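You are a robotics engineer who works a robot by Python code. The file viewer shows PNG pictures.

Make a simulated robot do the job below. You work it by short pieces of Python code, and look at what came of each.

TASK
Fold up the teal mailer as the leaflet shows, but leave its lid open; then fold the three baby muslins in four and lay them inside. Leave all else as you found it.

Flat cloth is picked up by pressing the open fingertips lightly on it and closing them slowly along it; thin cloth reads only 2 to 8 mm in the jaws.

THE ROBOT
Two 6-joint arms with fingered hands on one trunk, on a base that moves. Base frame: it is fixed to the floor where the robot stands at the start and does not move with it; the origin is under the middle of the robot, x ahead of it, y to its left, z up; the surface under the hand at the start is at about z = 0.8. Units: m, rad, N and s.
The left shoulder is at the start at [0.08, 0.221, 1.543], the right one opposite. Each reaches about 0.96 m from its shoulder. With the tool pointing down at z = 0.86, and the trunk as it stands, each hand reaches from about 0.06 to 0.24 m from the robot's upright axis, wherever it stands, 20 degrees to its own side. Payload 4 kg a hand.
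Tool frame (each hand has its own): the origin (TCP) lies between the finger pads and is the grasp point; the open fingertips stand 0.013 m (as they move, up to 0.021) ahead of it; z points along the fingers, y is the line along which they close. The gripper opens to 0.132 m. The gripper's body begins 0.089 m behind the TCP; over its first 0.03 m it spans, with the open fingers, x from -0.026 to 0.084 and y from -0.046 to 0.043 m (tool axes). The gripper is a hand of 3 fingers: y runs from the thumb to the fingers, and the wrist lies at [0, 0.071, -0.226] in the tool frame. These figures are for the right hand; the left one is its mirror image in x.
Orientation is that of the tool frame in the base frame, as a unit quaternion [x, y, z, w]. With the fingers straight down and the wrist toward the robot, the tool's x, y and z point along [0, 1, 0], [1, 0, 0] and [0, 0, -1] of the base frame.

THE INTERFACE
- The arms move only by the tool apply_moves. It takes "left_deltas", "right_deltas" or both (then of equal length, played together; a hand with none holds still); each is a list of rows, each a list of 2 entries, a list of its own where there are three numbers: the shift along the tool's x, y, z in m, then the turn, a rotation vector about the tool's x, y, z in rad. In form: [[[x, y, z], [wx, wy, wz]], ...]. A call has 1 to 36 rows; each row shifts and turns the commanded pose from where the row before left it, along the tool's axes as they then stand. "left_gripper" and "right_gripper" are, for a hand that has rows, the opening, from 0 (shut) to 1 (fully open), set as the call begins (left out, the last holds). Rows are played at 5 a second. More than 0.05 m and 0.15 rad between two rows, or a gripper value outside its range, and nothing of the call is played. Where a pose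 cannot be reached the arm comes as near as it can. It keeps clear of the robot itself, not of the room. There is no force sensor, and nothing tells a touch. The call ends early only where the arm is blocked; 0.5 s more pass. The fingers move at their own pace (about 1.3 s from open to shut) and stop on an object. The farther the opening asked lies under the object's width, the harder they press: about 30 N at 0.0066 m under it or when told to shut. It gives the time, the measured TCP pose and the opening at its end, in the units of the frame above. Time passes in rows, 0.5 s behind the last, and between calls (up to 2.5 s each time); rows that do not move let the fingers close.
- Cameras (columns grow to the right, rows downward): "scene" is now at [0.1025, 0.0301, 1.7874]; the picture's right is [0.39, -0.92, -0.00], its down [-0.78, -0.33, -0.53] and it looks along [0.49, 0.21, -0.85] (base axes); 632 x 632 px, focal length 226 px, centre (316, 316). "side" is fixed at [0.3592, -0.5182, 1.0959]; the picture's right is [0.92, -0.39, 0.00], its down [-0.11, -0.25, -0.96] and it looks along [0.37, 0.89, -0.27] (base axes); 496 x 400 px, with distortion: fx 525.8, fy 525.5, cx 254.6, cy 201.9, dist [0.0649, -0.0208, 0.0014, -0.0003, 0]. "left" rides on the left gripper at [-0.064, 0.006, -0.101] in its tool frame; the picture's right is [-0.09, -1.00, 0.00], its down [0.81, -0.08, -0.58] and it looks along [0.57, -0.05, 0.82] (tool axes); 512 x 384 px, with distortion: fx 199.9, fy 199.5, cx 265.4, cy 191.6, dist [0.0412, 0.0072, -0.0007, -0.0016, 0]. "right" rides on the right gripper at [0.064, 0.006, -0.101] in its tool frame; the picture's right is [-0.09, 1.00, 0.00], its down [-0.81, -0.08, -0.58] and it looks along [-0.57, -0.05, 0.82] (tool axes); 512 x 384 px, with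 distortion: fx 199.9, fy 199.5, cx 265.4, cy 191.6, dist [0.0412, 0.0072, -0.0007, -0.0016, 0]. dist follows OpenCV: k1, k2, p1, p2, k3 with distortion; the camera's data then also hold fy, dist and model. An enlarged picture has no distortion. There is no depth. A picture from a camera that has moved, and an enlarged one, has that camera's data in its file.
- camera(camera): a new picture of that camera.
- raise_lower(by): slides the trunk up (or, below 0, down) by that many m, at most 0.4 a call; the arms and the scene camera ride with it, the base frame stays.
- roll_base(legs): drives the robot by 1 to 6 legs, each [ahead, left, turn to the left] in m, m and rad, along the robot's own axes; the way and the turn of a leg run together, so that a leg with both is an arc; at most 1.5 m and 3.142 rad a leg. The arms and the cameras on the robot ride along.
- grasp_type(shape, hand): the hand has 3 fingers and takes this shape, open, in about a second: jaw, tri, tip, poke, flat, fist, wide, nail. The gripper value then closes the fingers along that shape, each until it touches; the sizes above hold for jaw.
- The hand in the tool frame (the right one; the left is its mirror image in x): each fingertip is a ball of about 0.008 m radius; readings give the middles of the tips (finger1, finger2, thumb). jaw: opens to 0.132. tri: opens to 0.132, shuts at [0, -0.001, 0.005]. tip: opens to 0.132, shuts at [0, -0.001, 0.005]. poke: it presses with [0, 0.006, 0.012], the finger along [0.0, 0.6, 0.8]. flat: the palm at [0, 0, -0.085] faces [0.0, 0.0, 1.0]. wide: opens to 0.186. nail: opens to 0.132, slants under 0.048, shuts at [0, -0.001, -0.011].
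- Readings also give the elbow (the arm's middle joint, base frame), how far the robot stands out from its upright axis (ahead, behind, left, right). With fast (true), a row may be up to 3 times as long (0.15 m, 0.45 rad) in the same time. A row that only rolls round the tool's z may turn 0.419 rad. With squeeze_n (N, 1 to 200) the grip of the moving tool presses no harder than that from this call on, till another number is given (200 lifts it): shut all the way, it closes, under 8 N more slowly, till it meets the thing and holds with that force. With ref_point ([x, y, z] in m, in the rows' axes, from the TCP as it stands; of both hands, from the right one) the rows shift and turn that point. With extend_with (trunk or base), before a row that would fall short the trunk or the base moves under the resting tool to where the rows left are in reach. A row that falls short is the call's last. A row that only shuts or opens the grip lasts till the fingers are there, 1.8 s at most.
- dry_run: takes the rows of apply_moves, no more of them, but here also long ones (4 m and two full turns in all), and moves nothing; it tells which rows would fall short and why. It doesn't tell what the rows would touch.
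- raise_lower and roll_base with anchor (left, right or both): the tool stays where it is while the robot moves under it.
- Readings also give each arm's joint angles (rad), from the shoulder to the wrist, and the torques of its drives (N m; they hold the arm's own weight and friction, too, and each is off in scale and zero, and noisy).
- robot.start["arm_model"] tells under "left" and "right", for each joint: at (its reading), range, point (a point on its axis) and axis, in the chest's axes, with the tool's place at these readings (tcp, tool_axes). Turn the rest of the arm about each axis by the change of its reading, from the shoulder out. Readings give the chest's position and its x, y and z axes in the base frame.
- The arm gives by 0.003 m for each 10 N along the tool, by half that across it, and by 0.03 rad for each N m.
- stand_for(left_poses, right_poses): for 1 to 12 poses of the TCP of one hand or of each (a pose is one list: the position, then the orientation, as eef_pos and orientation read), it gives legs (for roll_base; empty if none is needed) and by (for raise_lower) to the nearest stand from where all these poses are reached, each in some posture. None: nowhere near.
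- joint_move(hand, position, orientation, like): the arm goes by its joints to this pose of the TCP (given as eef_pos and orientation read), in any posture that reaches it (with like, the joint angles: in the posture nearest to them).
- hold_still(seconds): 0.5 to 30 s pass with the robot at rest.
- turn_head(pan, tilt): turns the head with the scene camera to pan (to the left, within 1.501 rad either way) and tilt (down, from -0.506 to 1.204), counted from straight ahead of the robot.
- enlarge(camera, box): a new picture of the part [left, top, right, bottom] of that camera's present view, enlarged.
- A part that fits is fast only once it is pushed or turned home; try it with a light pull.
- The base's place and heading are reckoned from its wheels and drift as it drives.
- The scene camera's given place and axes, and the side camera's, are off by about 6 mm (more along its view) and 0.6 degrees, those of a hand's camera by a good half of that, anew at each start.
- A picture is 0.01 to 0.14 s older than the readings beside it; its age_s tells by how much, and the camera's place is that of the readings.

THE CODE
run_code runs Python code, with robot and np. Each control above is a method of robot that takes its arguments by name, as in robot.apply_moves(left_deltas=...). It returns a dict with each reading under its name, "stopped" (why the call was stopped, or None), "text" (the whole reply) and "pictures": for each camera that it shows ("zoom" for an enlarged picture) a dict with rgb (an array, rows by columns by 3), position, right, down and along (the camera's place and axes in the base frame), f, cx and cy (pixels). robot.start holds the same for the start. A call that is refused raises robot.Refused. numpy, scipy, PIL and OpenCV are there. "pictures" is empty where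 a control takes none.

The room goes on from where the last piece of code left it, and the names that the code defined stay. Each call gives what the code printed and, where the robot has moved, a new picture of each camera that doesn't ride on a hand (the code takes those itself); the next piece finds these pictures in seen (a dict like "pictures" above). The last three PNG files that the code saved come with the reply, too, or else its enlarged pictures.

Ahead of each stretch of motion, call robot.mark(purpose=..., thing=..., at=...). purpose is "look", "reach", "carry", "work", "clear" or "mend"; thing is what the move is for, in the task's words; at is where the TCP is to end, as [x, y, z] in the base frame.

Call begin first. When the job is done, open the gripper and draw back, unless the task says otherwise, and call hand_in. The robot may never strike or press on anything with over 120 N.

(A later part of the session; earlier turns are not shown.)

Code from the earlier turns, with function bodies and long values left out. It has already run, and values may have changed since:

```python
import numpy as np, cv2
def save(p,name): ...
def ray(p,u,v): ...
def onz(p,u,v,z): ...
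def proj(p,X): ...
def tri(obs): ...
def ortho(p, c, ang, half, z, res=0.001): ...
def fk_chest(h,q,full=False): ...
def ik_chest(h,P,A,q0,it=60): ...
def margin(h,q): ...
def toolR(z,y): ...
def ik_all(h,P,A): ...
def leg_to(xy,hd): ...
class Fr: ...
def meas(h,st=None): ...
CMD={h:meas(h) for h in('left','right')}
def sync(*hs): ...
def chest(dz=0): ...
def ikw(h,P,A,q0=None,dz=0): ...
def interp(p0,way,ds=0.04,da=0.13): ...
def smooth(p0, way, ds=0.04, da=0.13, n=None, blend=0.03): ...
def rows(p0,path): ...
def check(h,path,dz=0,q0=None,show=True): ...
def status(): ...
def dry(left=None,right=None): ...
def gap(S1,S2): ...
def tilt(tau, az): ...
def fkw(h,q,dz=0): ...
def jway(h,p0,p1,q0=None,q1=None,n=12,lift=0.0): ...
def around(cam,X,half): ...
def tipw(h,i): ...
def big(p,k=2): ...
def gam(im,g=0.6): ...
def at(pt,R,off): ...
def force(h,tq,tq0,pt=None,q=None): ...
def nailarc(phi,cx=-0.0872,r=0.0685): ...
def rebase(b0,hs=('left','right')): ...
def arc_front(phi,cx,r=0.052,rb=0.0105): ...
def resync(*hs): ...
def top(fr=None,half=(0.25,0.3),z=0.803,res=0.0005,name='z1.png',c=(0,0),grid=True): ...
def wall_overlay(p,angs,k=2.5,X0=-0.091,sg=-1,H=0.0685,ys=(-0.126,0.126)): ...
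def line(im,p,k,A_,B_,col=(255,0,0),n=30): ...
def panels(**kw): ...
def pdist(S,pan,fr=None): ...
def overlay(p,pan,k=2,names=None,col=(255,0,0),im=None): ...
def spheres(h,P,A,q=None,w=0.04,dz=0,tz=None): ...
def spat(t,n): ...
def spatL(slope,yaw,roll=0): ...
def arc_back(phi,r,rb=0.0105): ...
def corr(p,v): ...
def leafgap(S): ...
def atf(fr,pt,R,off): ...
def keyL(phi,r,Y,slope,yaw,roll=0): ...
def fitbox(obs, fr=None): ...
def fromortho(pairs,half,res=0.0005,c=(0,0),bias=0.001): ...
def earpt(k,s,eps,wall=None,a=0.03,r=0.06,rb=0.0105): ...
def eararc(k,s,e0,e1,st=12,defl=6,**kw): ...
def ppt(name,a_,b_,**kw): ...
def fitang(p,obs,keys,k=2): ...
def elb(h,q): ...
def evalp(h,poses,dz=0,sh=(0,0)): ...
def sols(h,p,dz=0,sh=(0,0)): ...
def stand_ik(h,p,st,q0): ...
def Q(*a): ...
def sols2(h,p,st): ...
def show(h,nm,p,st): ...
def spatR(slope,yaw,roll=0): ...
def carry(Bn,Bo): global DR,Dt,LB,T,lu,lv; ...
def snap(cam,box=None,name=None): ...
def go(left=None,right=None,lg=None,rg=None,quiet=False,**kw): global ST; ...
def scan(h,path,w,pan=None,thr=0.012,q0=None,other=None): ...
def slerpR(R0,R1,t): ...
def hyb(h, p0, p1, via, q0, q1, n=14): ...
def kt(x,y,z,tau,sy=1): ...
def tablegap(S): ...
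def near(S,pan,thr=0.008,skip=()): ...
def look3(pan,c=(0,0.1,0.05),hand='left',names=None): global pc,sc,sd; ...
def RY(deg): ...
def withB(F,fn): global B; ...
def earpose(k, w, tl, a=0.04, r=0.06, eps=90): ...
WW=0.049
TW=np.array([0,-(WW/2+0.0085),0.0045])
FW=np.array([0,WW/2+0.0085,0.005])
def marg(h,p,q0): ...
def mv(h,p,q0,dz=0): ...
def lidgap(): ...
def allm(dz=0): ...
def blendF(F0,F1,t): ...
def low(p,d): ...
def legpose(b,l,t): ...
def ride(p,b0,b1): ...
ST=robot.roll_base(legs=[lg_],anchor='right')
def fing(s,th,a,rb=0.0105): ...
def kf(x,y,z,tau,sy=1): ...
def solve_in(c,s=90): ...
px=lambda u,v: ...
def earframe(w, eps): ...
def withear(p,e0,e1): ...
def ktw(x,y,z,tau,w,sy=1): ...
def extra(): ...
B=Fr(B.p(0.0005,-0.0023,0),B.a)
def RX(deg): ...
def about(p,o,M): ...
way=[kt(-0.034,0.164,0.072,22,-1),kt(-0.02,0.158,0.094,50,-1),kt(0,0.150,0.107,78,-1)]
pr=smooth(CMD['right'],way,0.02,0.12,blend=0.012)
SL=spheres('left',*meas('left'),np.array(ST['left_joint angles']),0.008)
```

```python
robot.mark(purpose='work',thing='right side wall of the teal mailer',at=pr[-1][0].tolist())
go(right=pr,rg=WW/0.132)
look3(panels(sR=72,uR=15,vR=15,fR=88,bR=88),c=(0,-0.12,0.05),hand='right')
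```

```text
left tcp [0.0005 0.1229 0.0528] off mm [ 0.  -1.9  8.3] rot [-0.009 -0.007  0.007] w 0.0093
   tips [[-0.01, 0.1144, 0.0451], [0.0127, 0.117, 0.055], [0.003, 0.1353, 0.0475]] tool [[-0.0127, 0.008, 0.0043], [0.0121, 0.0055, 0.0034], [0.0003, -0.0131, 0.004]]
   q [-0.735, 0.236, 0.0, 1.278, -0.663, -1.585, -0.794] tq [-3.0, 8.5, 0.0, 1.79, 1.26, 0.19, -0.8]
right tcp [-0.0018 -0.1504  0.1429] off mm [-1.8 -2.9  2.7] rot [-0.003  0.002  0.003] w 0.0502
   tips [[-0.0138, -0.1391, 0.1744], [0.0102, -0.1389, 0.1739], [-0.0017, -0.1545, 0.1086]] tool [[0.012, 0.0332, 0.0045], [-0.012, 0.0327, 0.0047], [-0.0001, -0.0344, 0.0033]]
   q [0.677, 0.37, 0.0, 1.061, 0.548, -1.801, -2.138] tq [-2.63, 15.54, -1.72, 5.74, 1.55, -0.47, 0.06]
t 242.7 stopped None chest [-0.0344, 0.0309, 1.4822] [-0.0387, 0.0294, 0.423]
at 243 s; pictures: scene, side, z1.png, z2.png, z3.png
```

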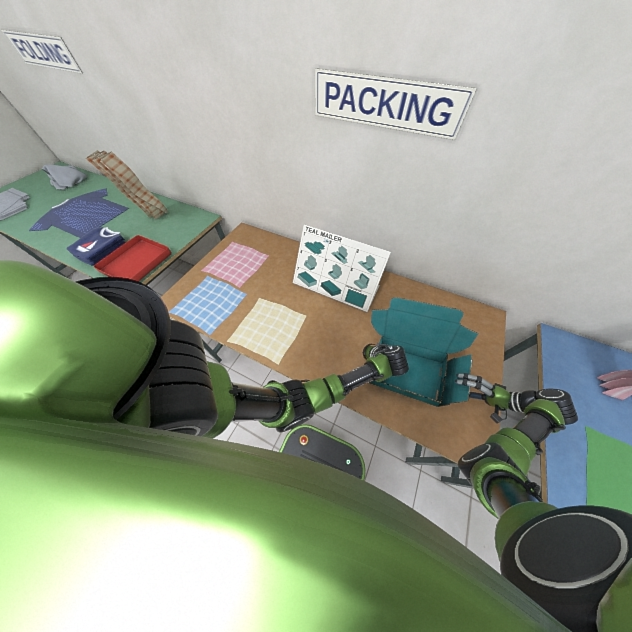

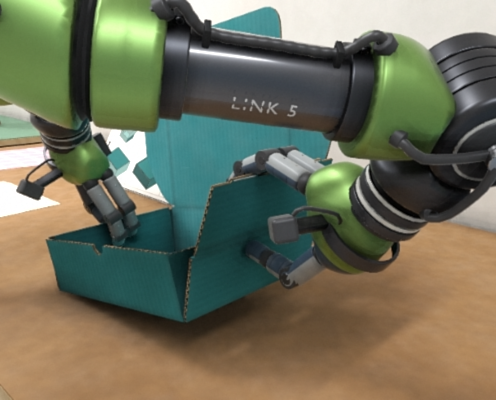

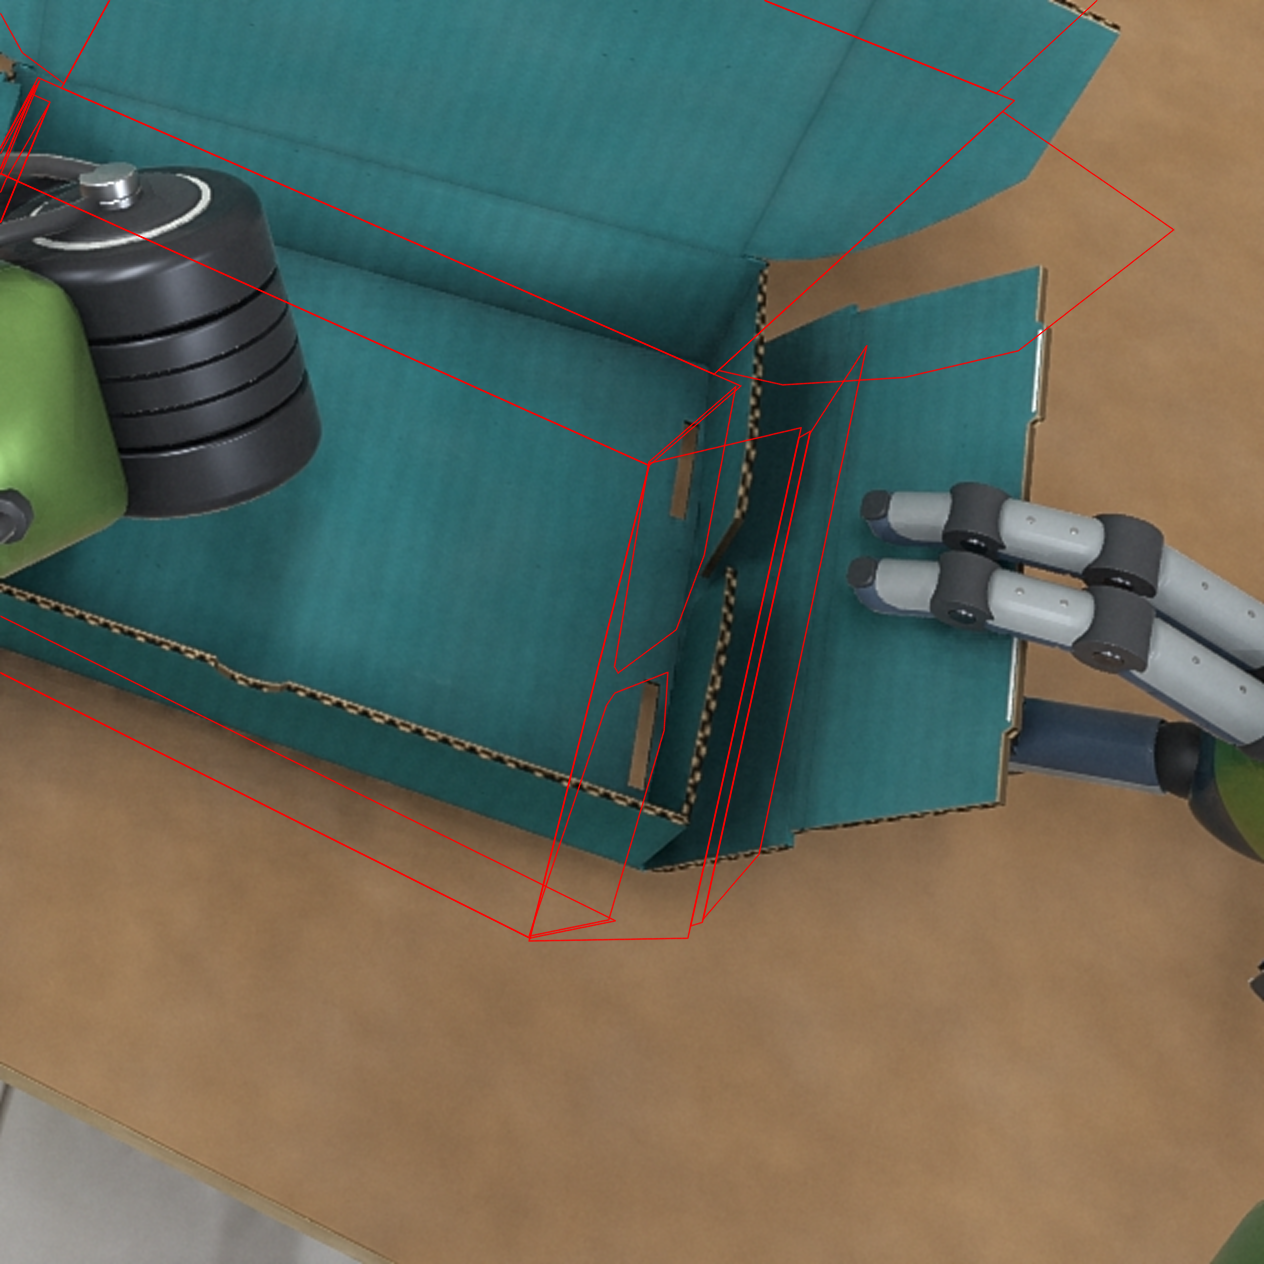

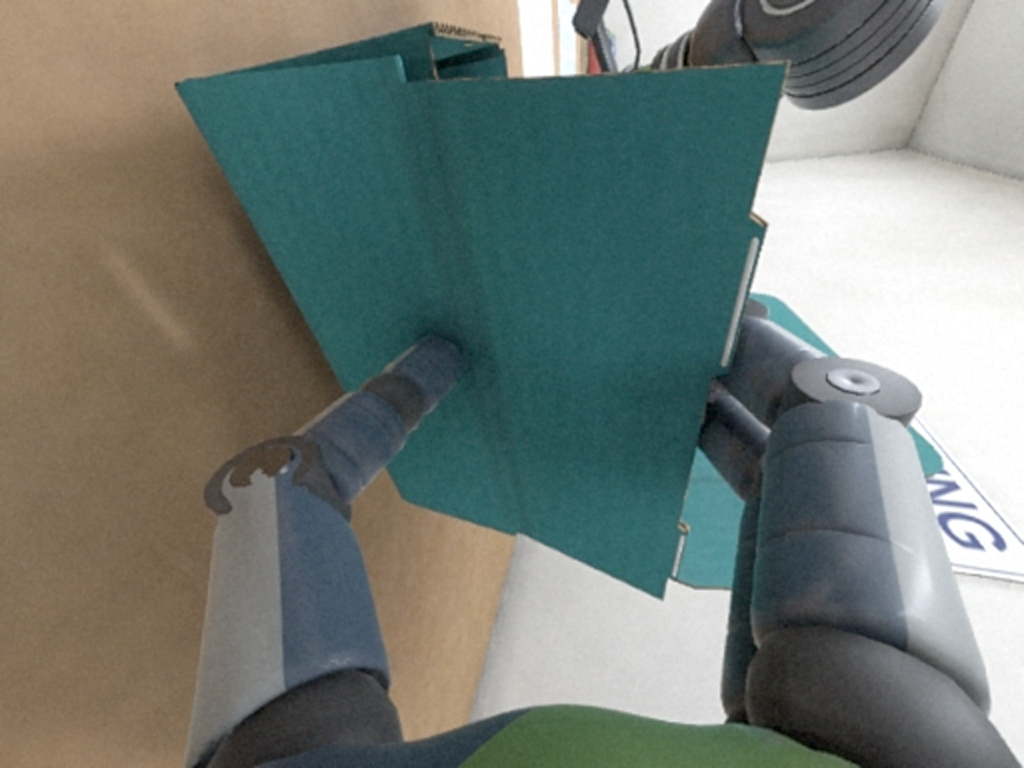

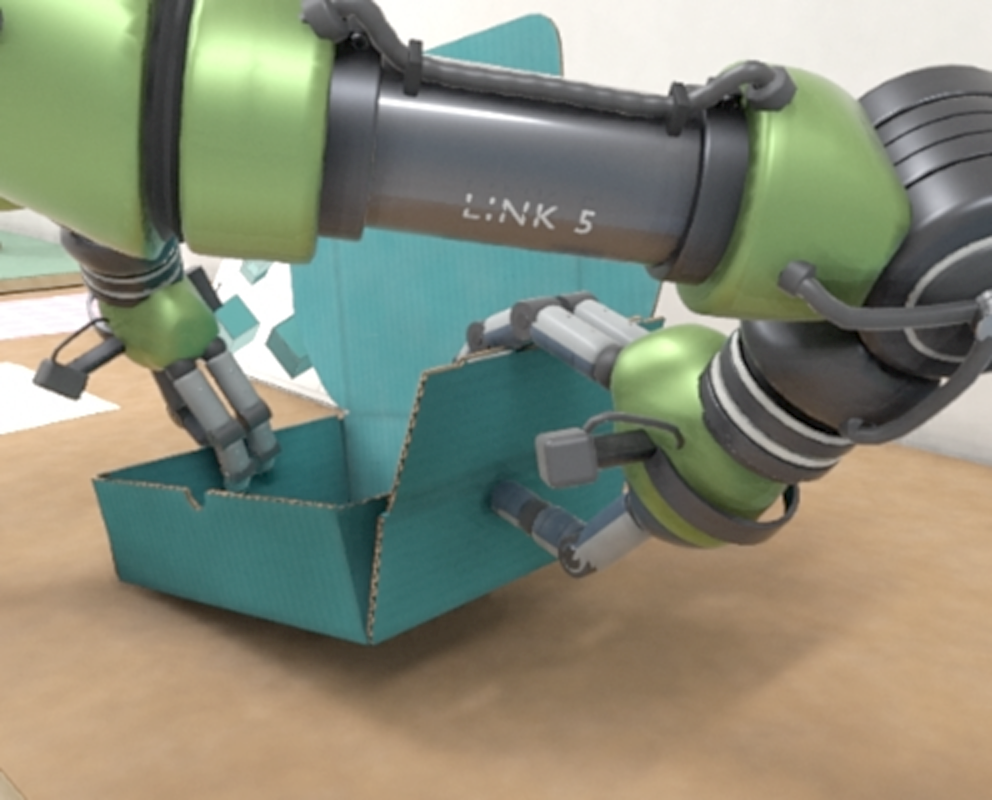

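```python
W2=0.082
c0=CMD['right']
way=[ktw(-0.018,0.150,0.088,84,W2,-1),ktw(-0.033,0.146,0.069,90,W2,-1),ktw(-0.034,0.1365,0.067,93,W2,-1)]
pr=smooth(c0,way,0.014,0.08,blend=0.008)
for p in pr: print(B.inv(p[0]).round(4), B.inv(p[0]+p[1]@np.array([0,-(W2/2+0.0085),0.0045])).round(4))
qs=scan('right',pr,W2,panels(sR=90,uR=0,vR=0,fR=90,bR=90),other=SL,thr=0.02)
print(len(pr)); dry(right=pr)
```

```text
[-0.0061 -0.1481  0.1394] [-0.0061 -0.1523  0.0898]
[-0.0178 -0.1493  0.1361] [-0.0178 -0.1499  0.0864]
[-0.0263 -0.15    0.1271] [-0.0263 -0.1478  0.0774]
[-0.033  -0.1478  0.1182] [-0.033  -0.1425  0.0687]
[-0.034  -0.1436  0.1162] [-0.034  -0.1365  0.067 ]
right rows 5 err 0.0000 margin 0.22 jump 0.14 q end [ 0.74  0.46  0.64  0.7  -1.73 -2.34]
0 [-0.006 -0.148  0.139] uR:18(#0) vR:16(#0)   
1 [-0.018 -0.149  0.136] sR:18(#0) uR:15(#0) vR:13(#0)   
2 [-0.026 -0.15   0.127] fR:15(#0) sR:12(#0) uR:11(#0) vR:11(#0)   
3 [-0.033 -0.148  0.118] fR:7(#0) sR:6(#0) uR:6(#0) vR:8(#0)   
4 [-0.034 -0.144  0.116] fR:1(#0) sR:0(#0) uR:1(#0) vR:5(#0)   
5
every row is in reach
right fingertips at the last pose, as now bent (base frame): [[0.502, -0.077, 0.952], [0.525, -0.069, 0.951], [0.513, -0.071, 0.884]]
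at 243 s; pictures: scene, side
```

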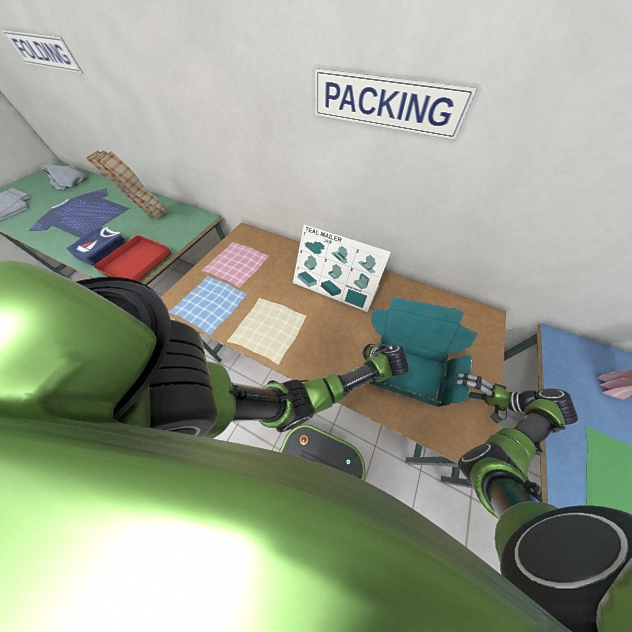

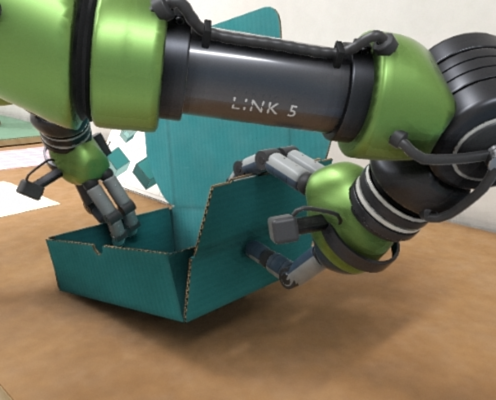

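```python
robot.mark(purpose='mend',thing='right side wall of the teal mailer',at=pr[-1][0].tolist())
go(right=pr,rg=W2/0.132)
look3(panels(sR=88,uR=0,vR=0,fR=89,bR=89),c=(0,-0.12,0.05),hand='right')
```

```text
left tcp [0.0005 0.1222 0.0528] off mm [-0.  -2.6  8.3] rot [-0.003 -0.009 -0.   ] w 0.0096
   tips [[-0.0101, 0.1138, 0.045], [0.0126, 0.1147, 0.0546], [0.0024, 0.1346, 0.0496]] tool [[-0.0127, 0.008, 0.0043], [0.012, 0.0069, 0.004], [0.0005, -0.0128, 0.0019]]
   q [-0.737, 0.236, 0.0, 1.278, -0.668, -1.583, -0.796] tq [-1.41, 7.89, 0.05, 1.8, 1.04, -0.16, -0.58]
right tcp [-0.035  -0.146   0.1181] off mm [-1.  -2.4  1.9] rot [-0.004 -0.004 -0.   ] w 0.0831
   tips [[-0.0473, -0.1436, 0.1676], [-0.0239, -0.1432, 0.168], [-0.0343, -0.1396, 0.0673]] tool [[0.0121, 0.0494, 0.0048], [-0.0113, 0.0497, 0.0052], [-0.0005, -0.0511, 0.004]]
   q [0.749, 0.44, 0.0, 0.691, 0.696, -1.752, -2.332] tq [-1.39, 15.16, -1.36, 4.56, 0.72, -1.04, -0.08]
t 244.4 stopped None chest [-0.034, 0.031, 1.4822] [-0.0387, 0.0294, 0.423]
at 244 s; pictures: scene, side, z1.png, z2.png, z3.png
```

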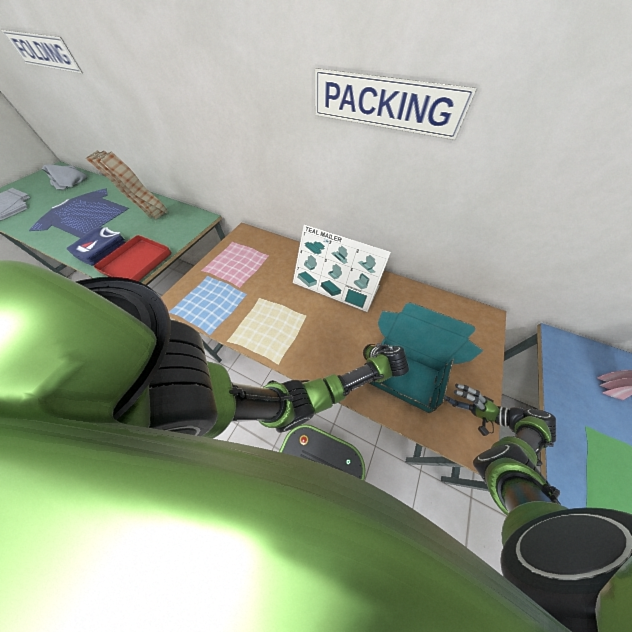

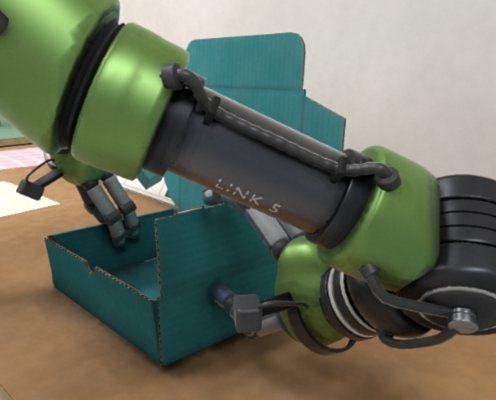

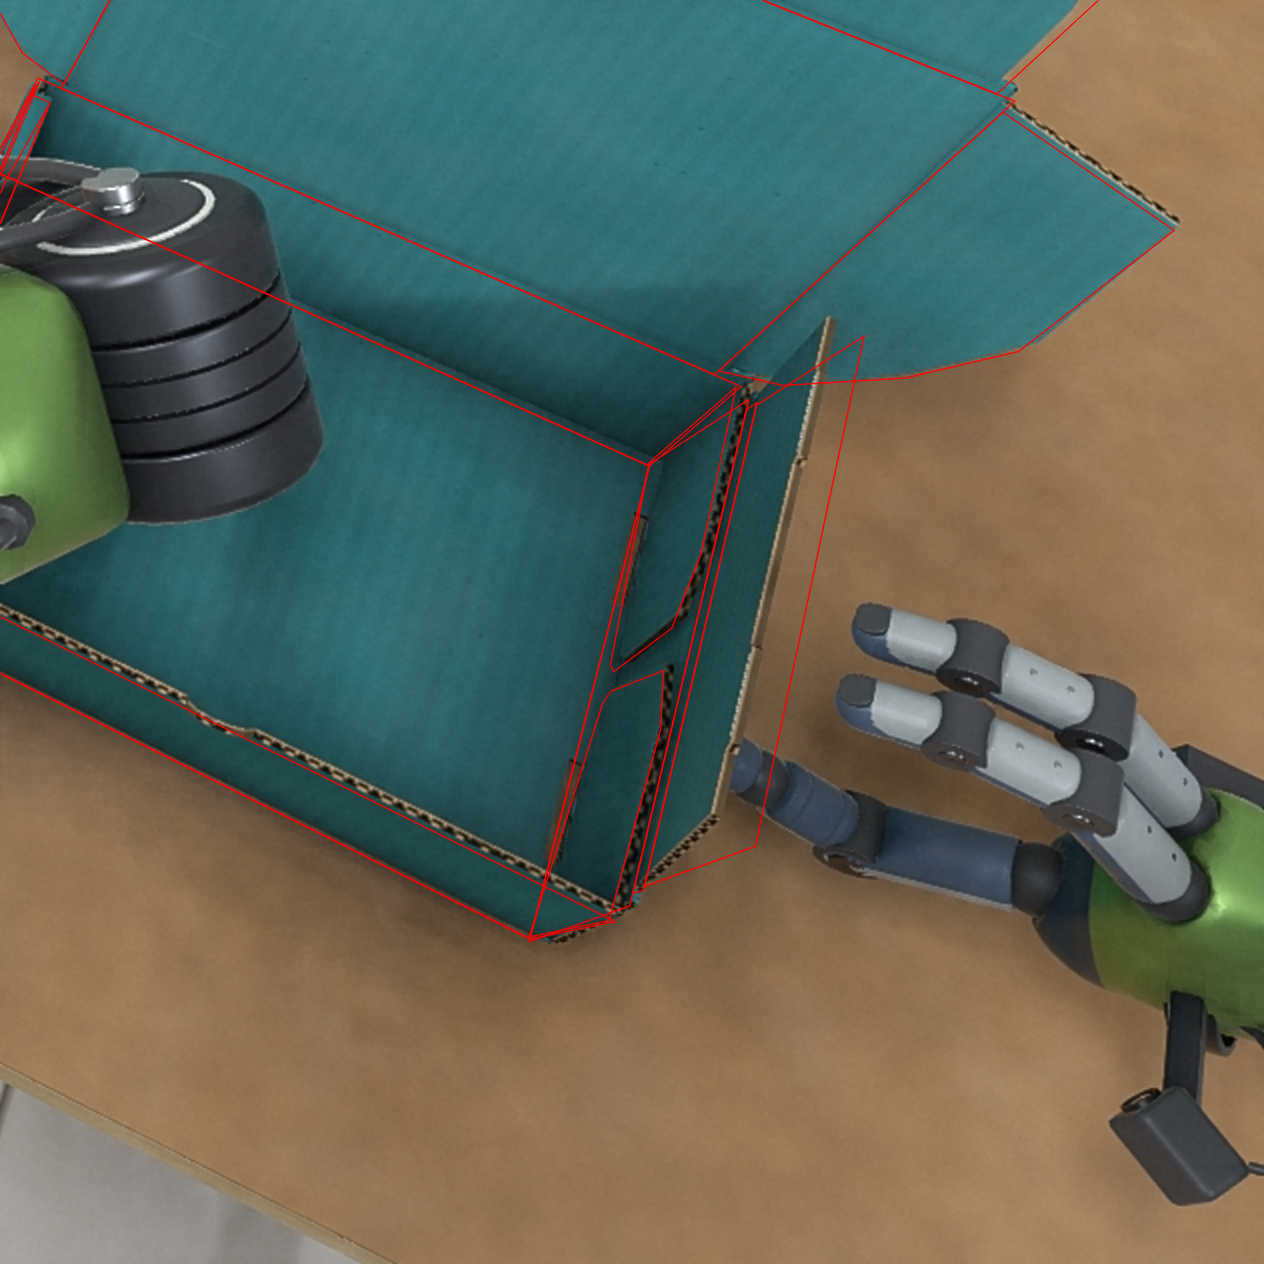

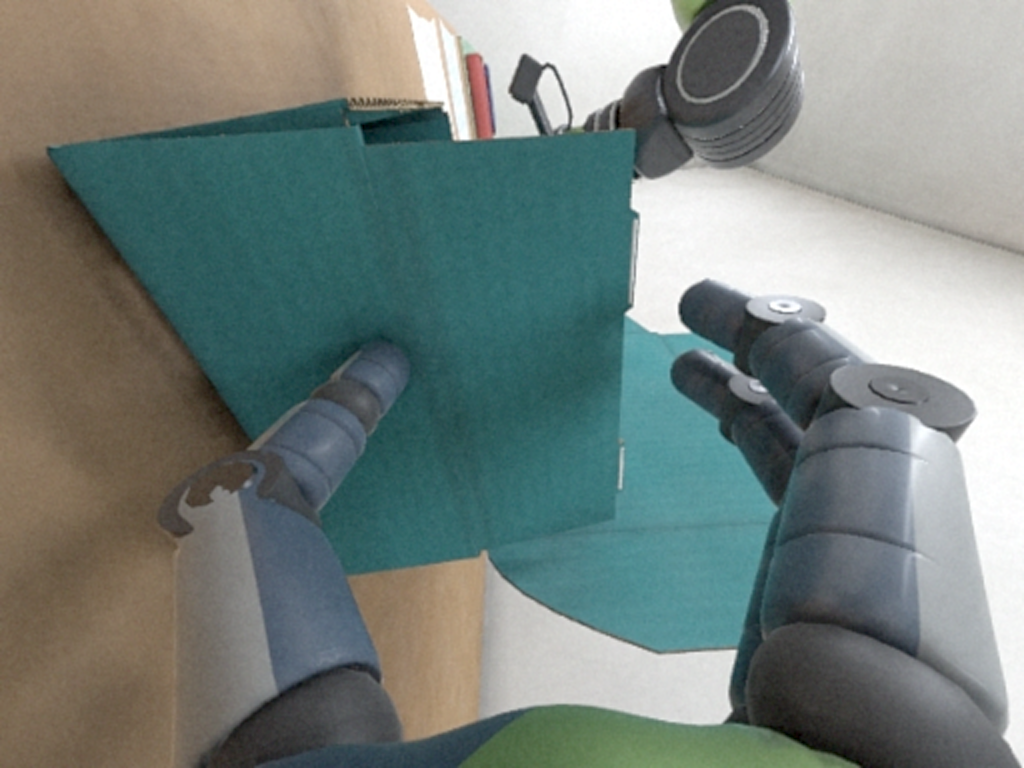

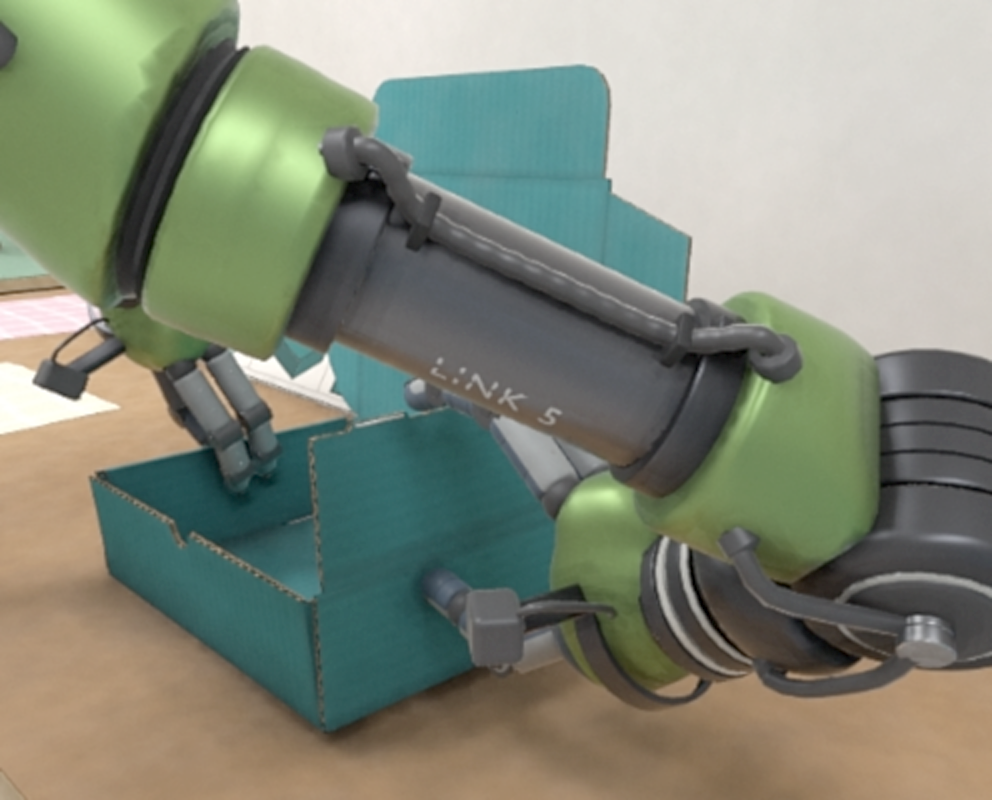

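```python
X0=-0.033
way=[kt(X0,0.136,0.062,88,-1),kt(X0,0.136,0.061,72,-1),kt(X0,0.136,0.061,56,-1),kt(X0,0.136,0.059,43,-1),kt(X0,0.136,0.054,28,-1)]
pr=smooth(CMD['right'],way,0.025,0.11,blend=0.006)
for p in pr: print(B.inv(p[0]).round(4), B.inv(p[0]+p[1]@TW).round(4), B.inv(p[0]+p[1]@FW).round(4))
qs=scan('right',pr,WW,{k:v for k,v in panels(sR=90,fR=90,bR=90).items() if k in('lid','dR','f','b','tuck','base')},other=SL,thr=0.012)
print(len(pr)); dry(right=pr)
```

```text
[-0.0335 -0.1413  0.1047] [-0.0335 -0.1366  0.0717] [-0.0335 -0.1364  0.1377]
[-0.033  -0.1373  0.0948] [-0.033  -0.136   0.0615] [-0.033  -0.1291  0.1272]
[-0.033  -0.1338  0.0943] [-0.033  -0.136   0.0611] [-0.033  -0.1223  0.1257]
[-0.033  -0.1304  0.0938] [-0.033 -0.136  0.061] [-0.033  -0.1157  0.1238]
[-0.033  -0.1271  0.0928] [-0.033  -0.1361  0.0607] [-0.033  -0.1094  0.1211]
[-0.033  -0.1238  0.0917] [-0.033  -0.1361  0.0607] [-0.033  -0.1033  0.118 ]
[-0.033  -0.1207  0.0903] [-0.033  -0.136   0.0607] [-0.033  -0.0975  0.1143]
[-0.033  -0.1178  0.0875] [-0.033  -0.1361  0.0597] [-0.033  -0.0922  0.109 ]
[-0.033  -0.1149  0.0846] [-0.033  -0.136   0.0588] [-0.033  -0.0873  0.1033]
[-0.033  -0.1125  0.0802] [-0.033  -0.1362  0.0568] [-0.033  -0.0831  0.096 ]
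[-0.033  -0.1102  0.0757] [-0.033  -0.1361  0.0549] [-0.033  -0.0793  0.0884]
[-0.033  -0.109   0.0735] [-0.033 -0.136  0.054] [-0.033  -0.0775  0.0845]
right rows 12 err 0.0000 margin 0.31 jump 0.17 q end [ 0.28  0.04  1.63 -0.21 -1.63 -1.78]
12
every row is in reach
right fingertips at the last pose, as now bent (base frame): [[0.478, -0.004, 0.893], [0.5, 0.004, 0.893], [0.518, -0.084, 0.847]]
at 244 s; pictures: scene, side
```

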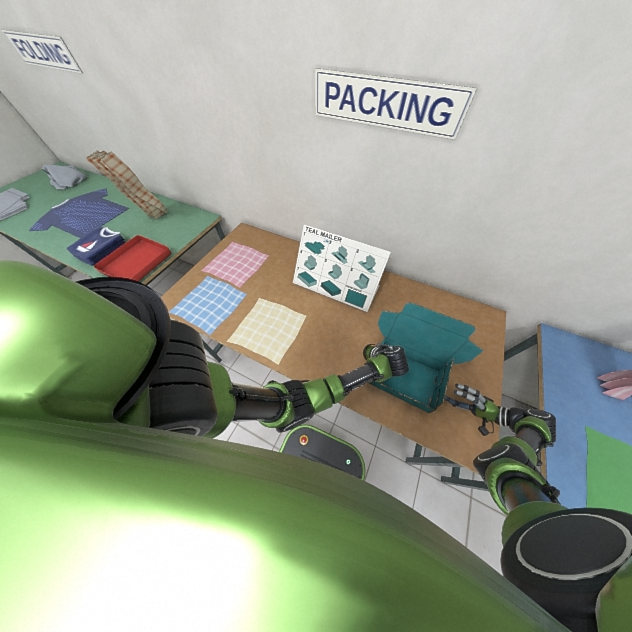

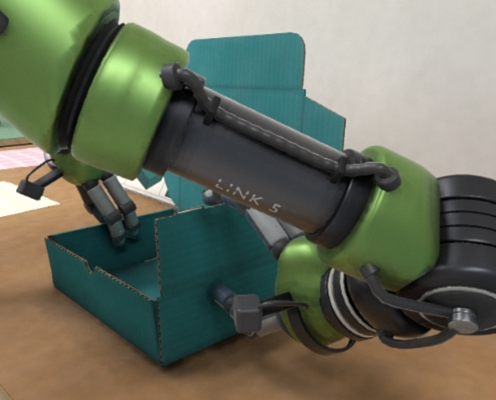

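```python
robot.mark(purpose='work',thing='right inner wall of the teal mailer',at=pr[-1][0].tolist())
go(right=pr,rg=WW/0.132)
look3(panels(sR=89,uR=43,vR=43,fR=89,bR=89),c=(0,-0.09,0.05),hand='right')
```

```text
left tcp [0.0001 0.1217 0.053 ] off mm [-0.4 -3.1  8.5] rot [-0.009 -0.016 -0.   ] w 0.0087
   tips [[-0.0105, 0.1132, 0.0452], [0.0128, 0.1132, 0.0541], [0.002, 0.1341, 0.0498]] tool [[-0.0127, 0.008, 0.0043], [0.0122, 0.0078, 0.0051], [0.0005, -0.0128, 0.0019]]
   q [-0.738, 0.244, 0.0, 1.258, -0.667, -1.573, -0.789] tq [0.04, 4.49, 0.06, 1.69, 0.2, -2.0, -0.91]
right tcp [-0.0333 -0.1102  0.0928] off mm [-0.3 -1.2 19.3] rot [-0.018 -0.001 -0.004] w 0.0456
   tips [[-0.0454, -0.0779, 0.1026], [-0.0214, -0.0795, 0.1021], [-0.0326, -0.132, 0.081]] tool [[0.0122, 0.0332, 0.0059], [-0.0118, 0.0316, 0.0057], [-0.0008, -0.0248, 0.0006]]
   q [0.283, 0.04, 0.0, 1.684, -0.223, -1.679, -1.792] tq [0.59, -3.86, -1.28, -6.44, -2.11, 1.83, 0.37]
t 247.3 stopped None chest [-0.0398, 0.033, 1.4824] [-0.0388, 0.0295, 0.423]
at 247 s; pictures: scene, side, z1.png, z2.png, z3.png
```

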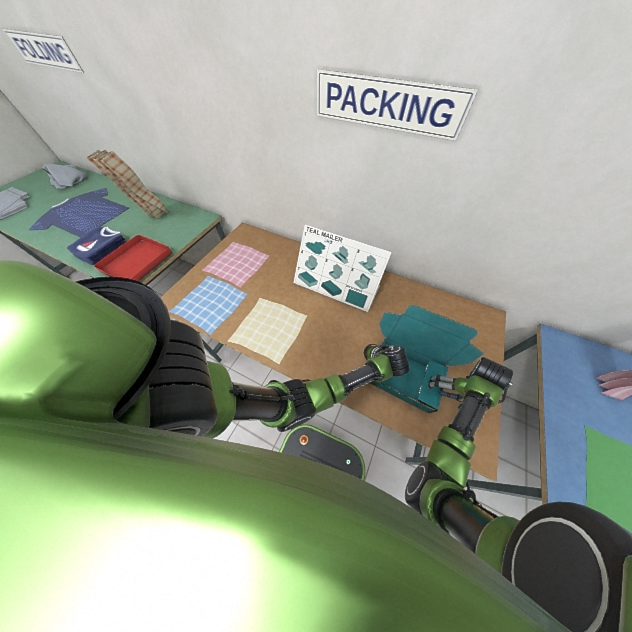

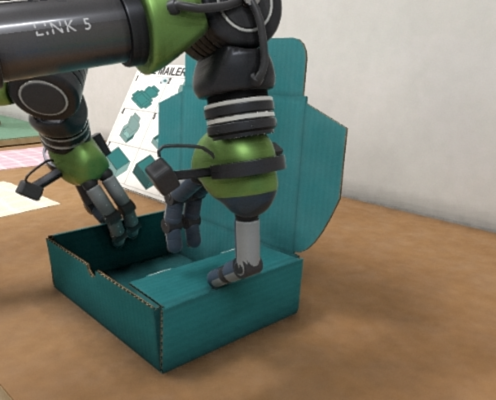

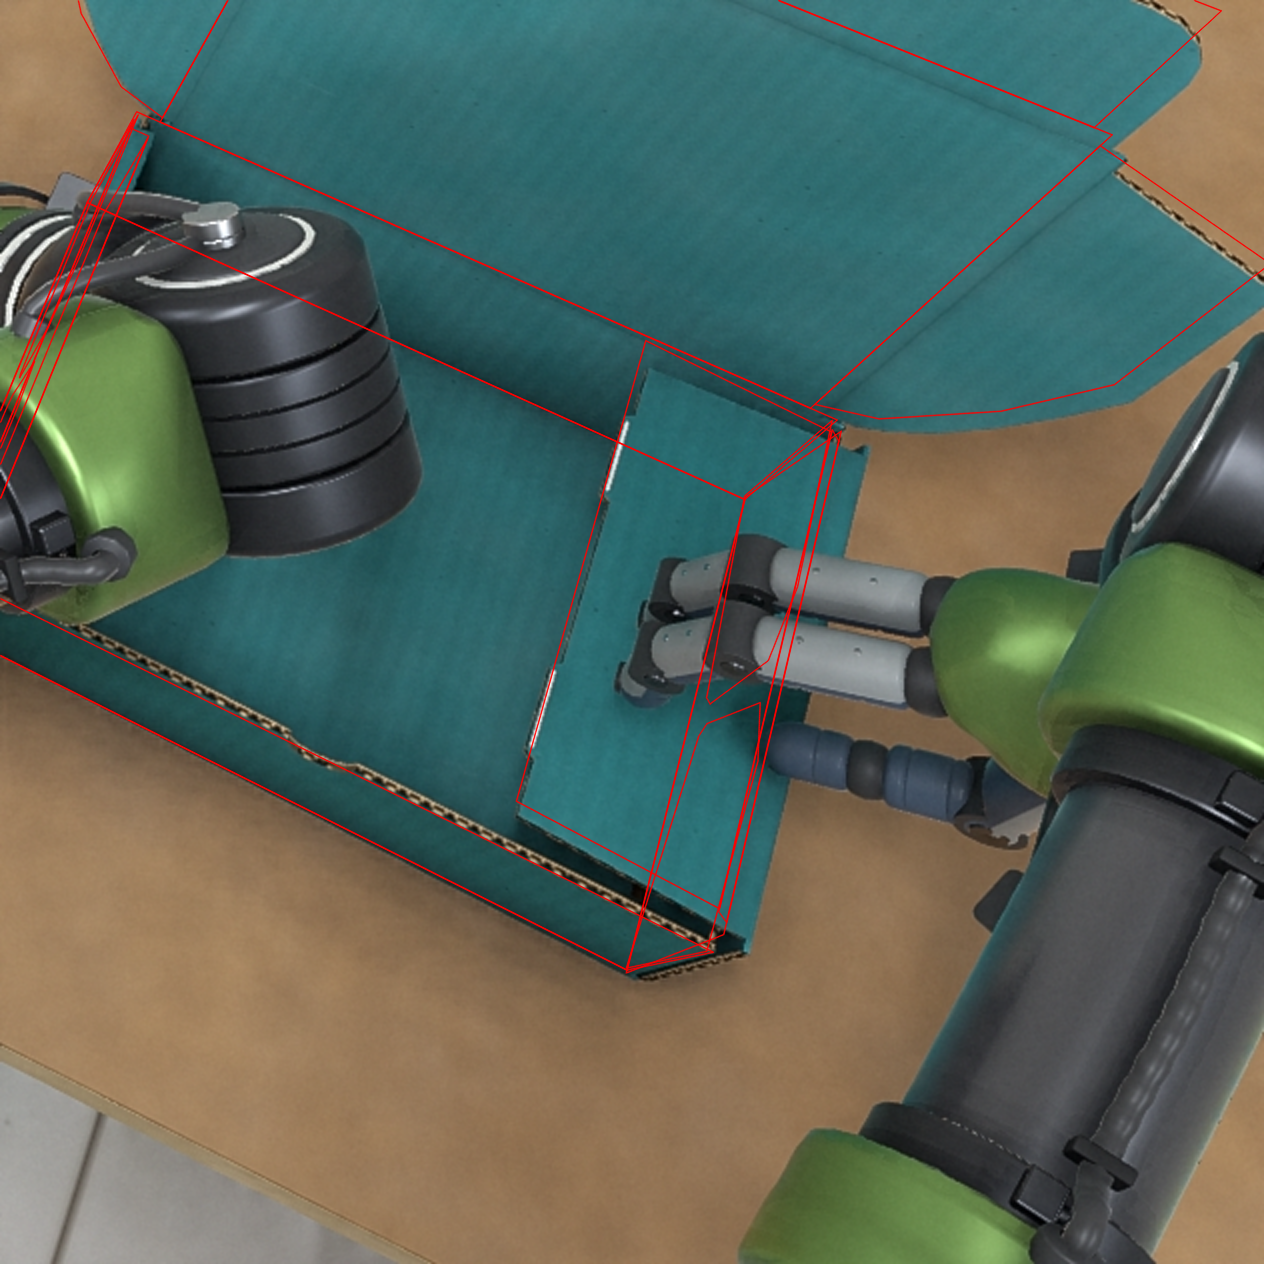

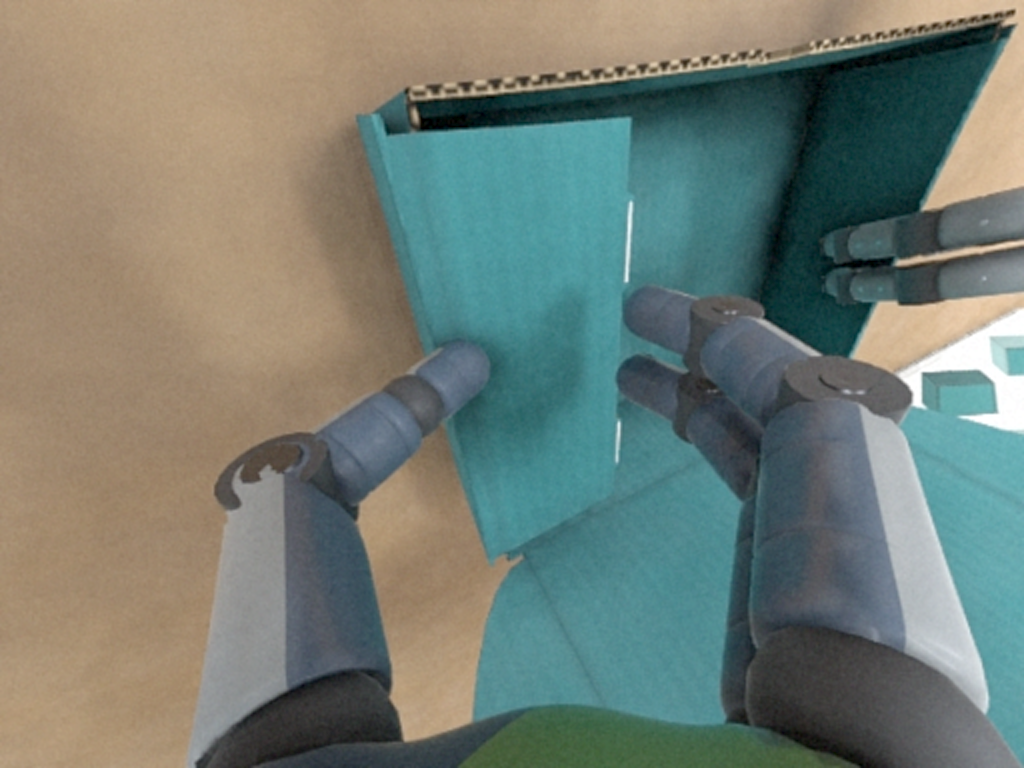

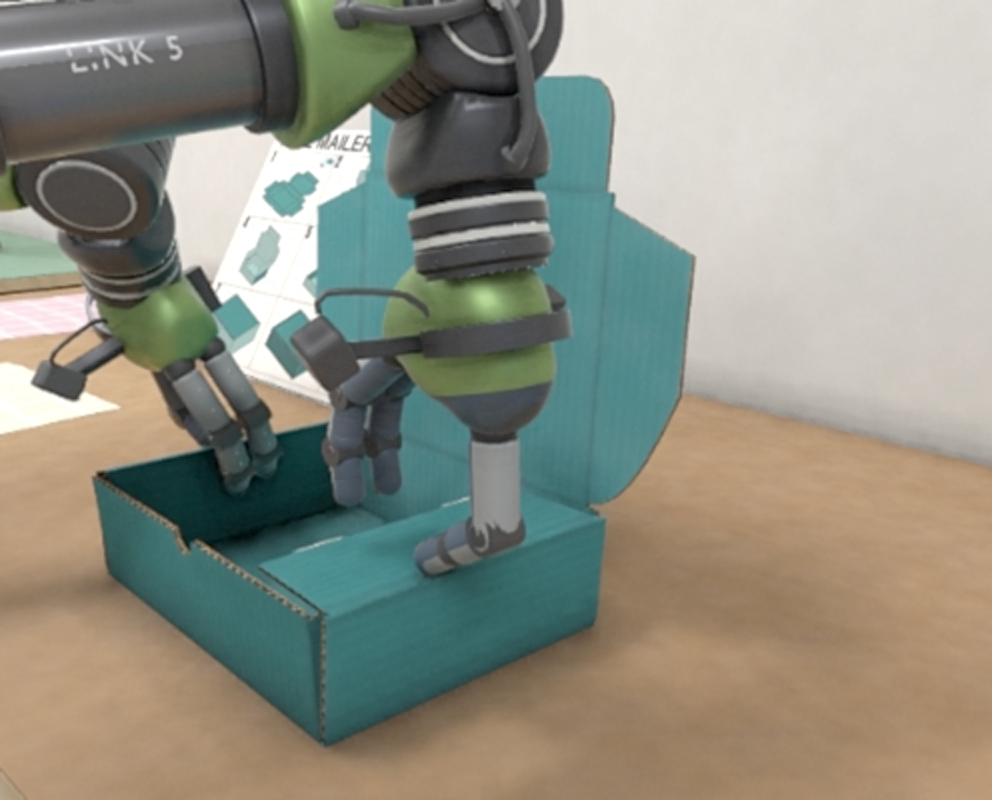

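```python
way=[kt(X0,0.136,0.076,36,-1),kt(X0,0.136,0.079,55,-1),kt(X0,0.135,0.079,76,-1)]
pr=smooth(CMD['right'],way,0.014,0.12,blend=0.004)
for p in pr: print(B.inv(p[0]+p[1]@TW).round(4), B.inv(p[0]+p[1]@FW).round(4))
robot.mark(purpose='mend',thing='right inner wall of the teal mailer',at=pr[-1][0].tolist())
go(right=pr)
look3(panels(sR=89,uR=20,vR=10,fR=89,bR=89),c=(0,-0.11,0.05),hand='right')
```

```text
[-0.033  -0.136   0.0596] [-0.033  -0.0787  0.0923]
[-0.033 -0.136  0.071] [-0.033  -0.0812  0.1077]
[-0.033  -0.1362  0.0764] [-0.033  -0.0854  0.1185]
[-0.033  -0.1363  0.0773] [-0.033  -0.0906  0.125 ]
[-0.033  -0.1361  0.0786] [-0.033  -0.0961  0.1311]
[-0.033  -0.1359  0.0786] [-0.033  -0.1022  0.1354]
[-0.033  -0.1356  0.0785] [-0.033  -0.1085  0.1387]
[-0.033  -0.1352  0.0787] [-0.033  -0.1152  0.1416]
[-0.033 -0.135  0.079] [-0.033  -0.1185  0.1429]
left tcp [0.     0.1237 0.0526] off mm [-0.5 -1.1  8.1] rot [-0.002 -0.009  0.002] w 0.009
   tips [[-0.0105, 0.1153, 0.0448], [0.0128, 0.1152, 0.0536], [0.002, 0.1361, 0.0494]] tool [[-0.0127, 0.008, 0.0043], [0.0122, 0.0078, 0.0051], [0.0005, -0.0128, 0.0019]]
   q [-0.737, 0.234, 0.0, 1.278, -0.67, -1.585, -0.798] tq [-2.9, 9.37, 0.18, 2.57, 1.22, 0.36, -0.51]
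right tcp [-0.034  -0.1329  0.114 ] off mm [-1.  -1.5  1.9] rot [-0.001 -0.003 -0.   ] w 0.0443
   tips [[-0.0462, -0.1204, 0.1435], [-0.0225, -0.12, 0.1425], [-0.0336, -0.1364, 0.0842]] tool [[0.0121, 0.0317, 0.005], [-0.0116, 0.0307, 0.0056], [-0.0003, -0.0298, 0.0038]]
   q [0.681, 0.258, 0.0, 1.155, 0.52, -1.765, -2.155] tq [-0.66, 13.61, -1.47, 6.06, 0.76, -1.09, -0.15]
t 249.8 stopped None chest [-0.0344, 0.0317, 1.4822] [-0.0388, 0.0295, 0.423]
at 250 s; pictures: scene, side, z1.png, z2.png, z3.png
```

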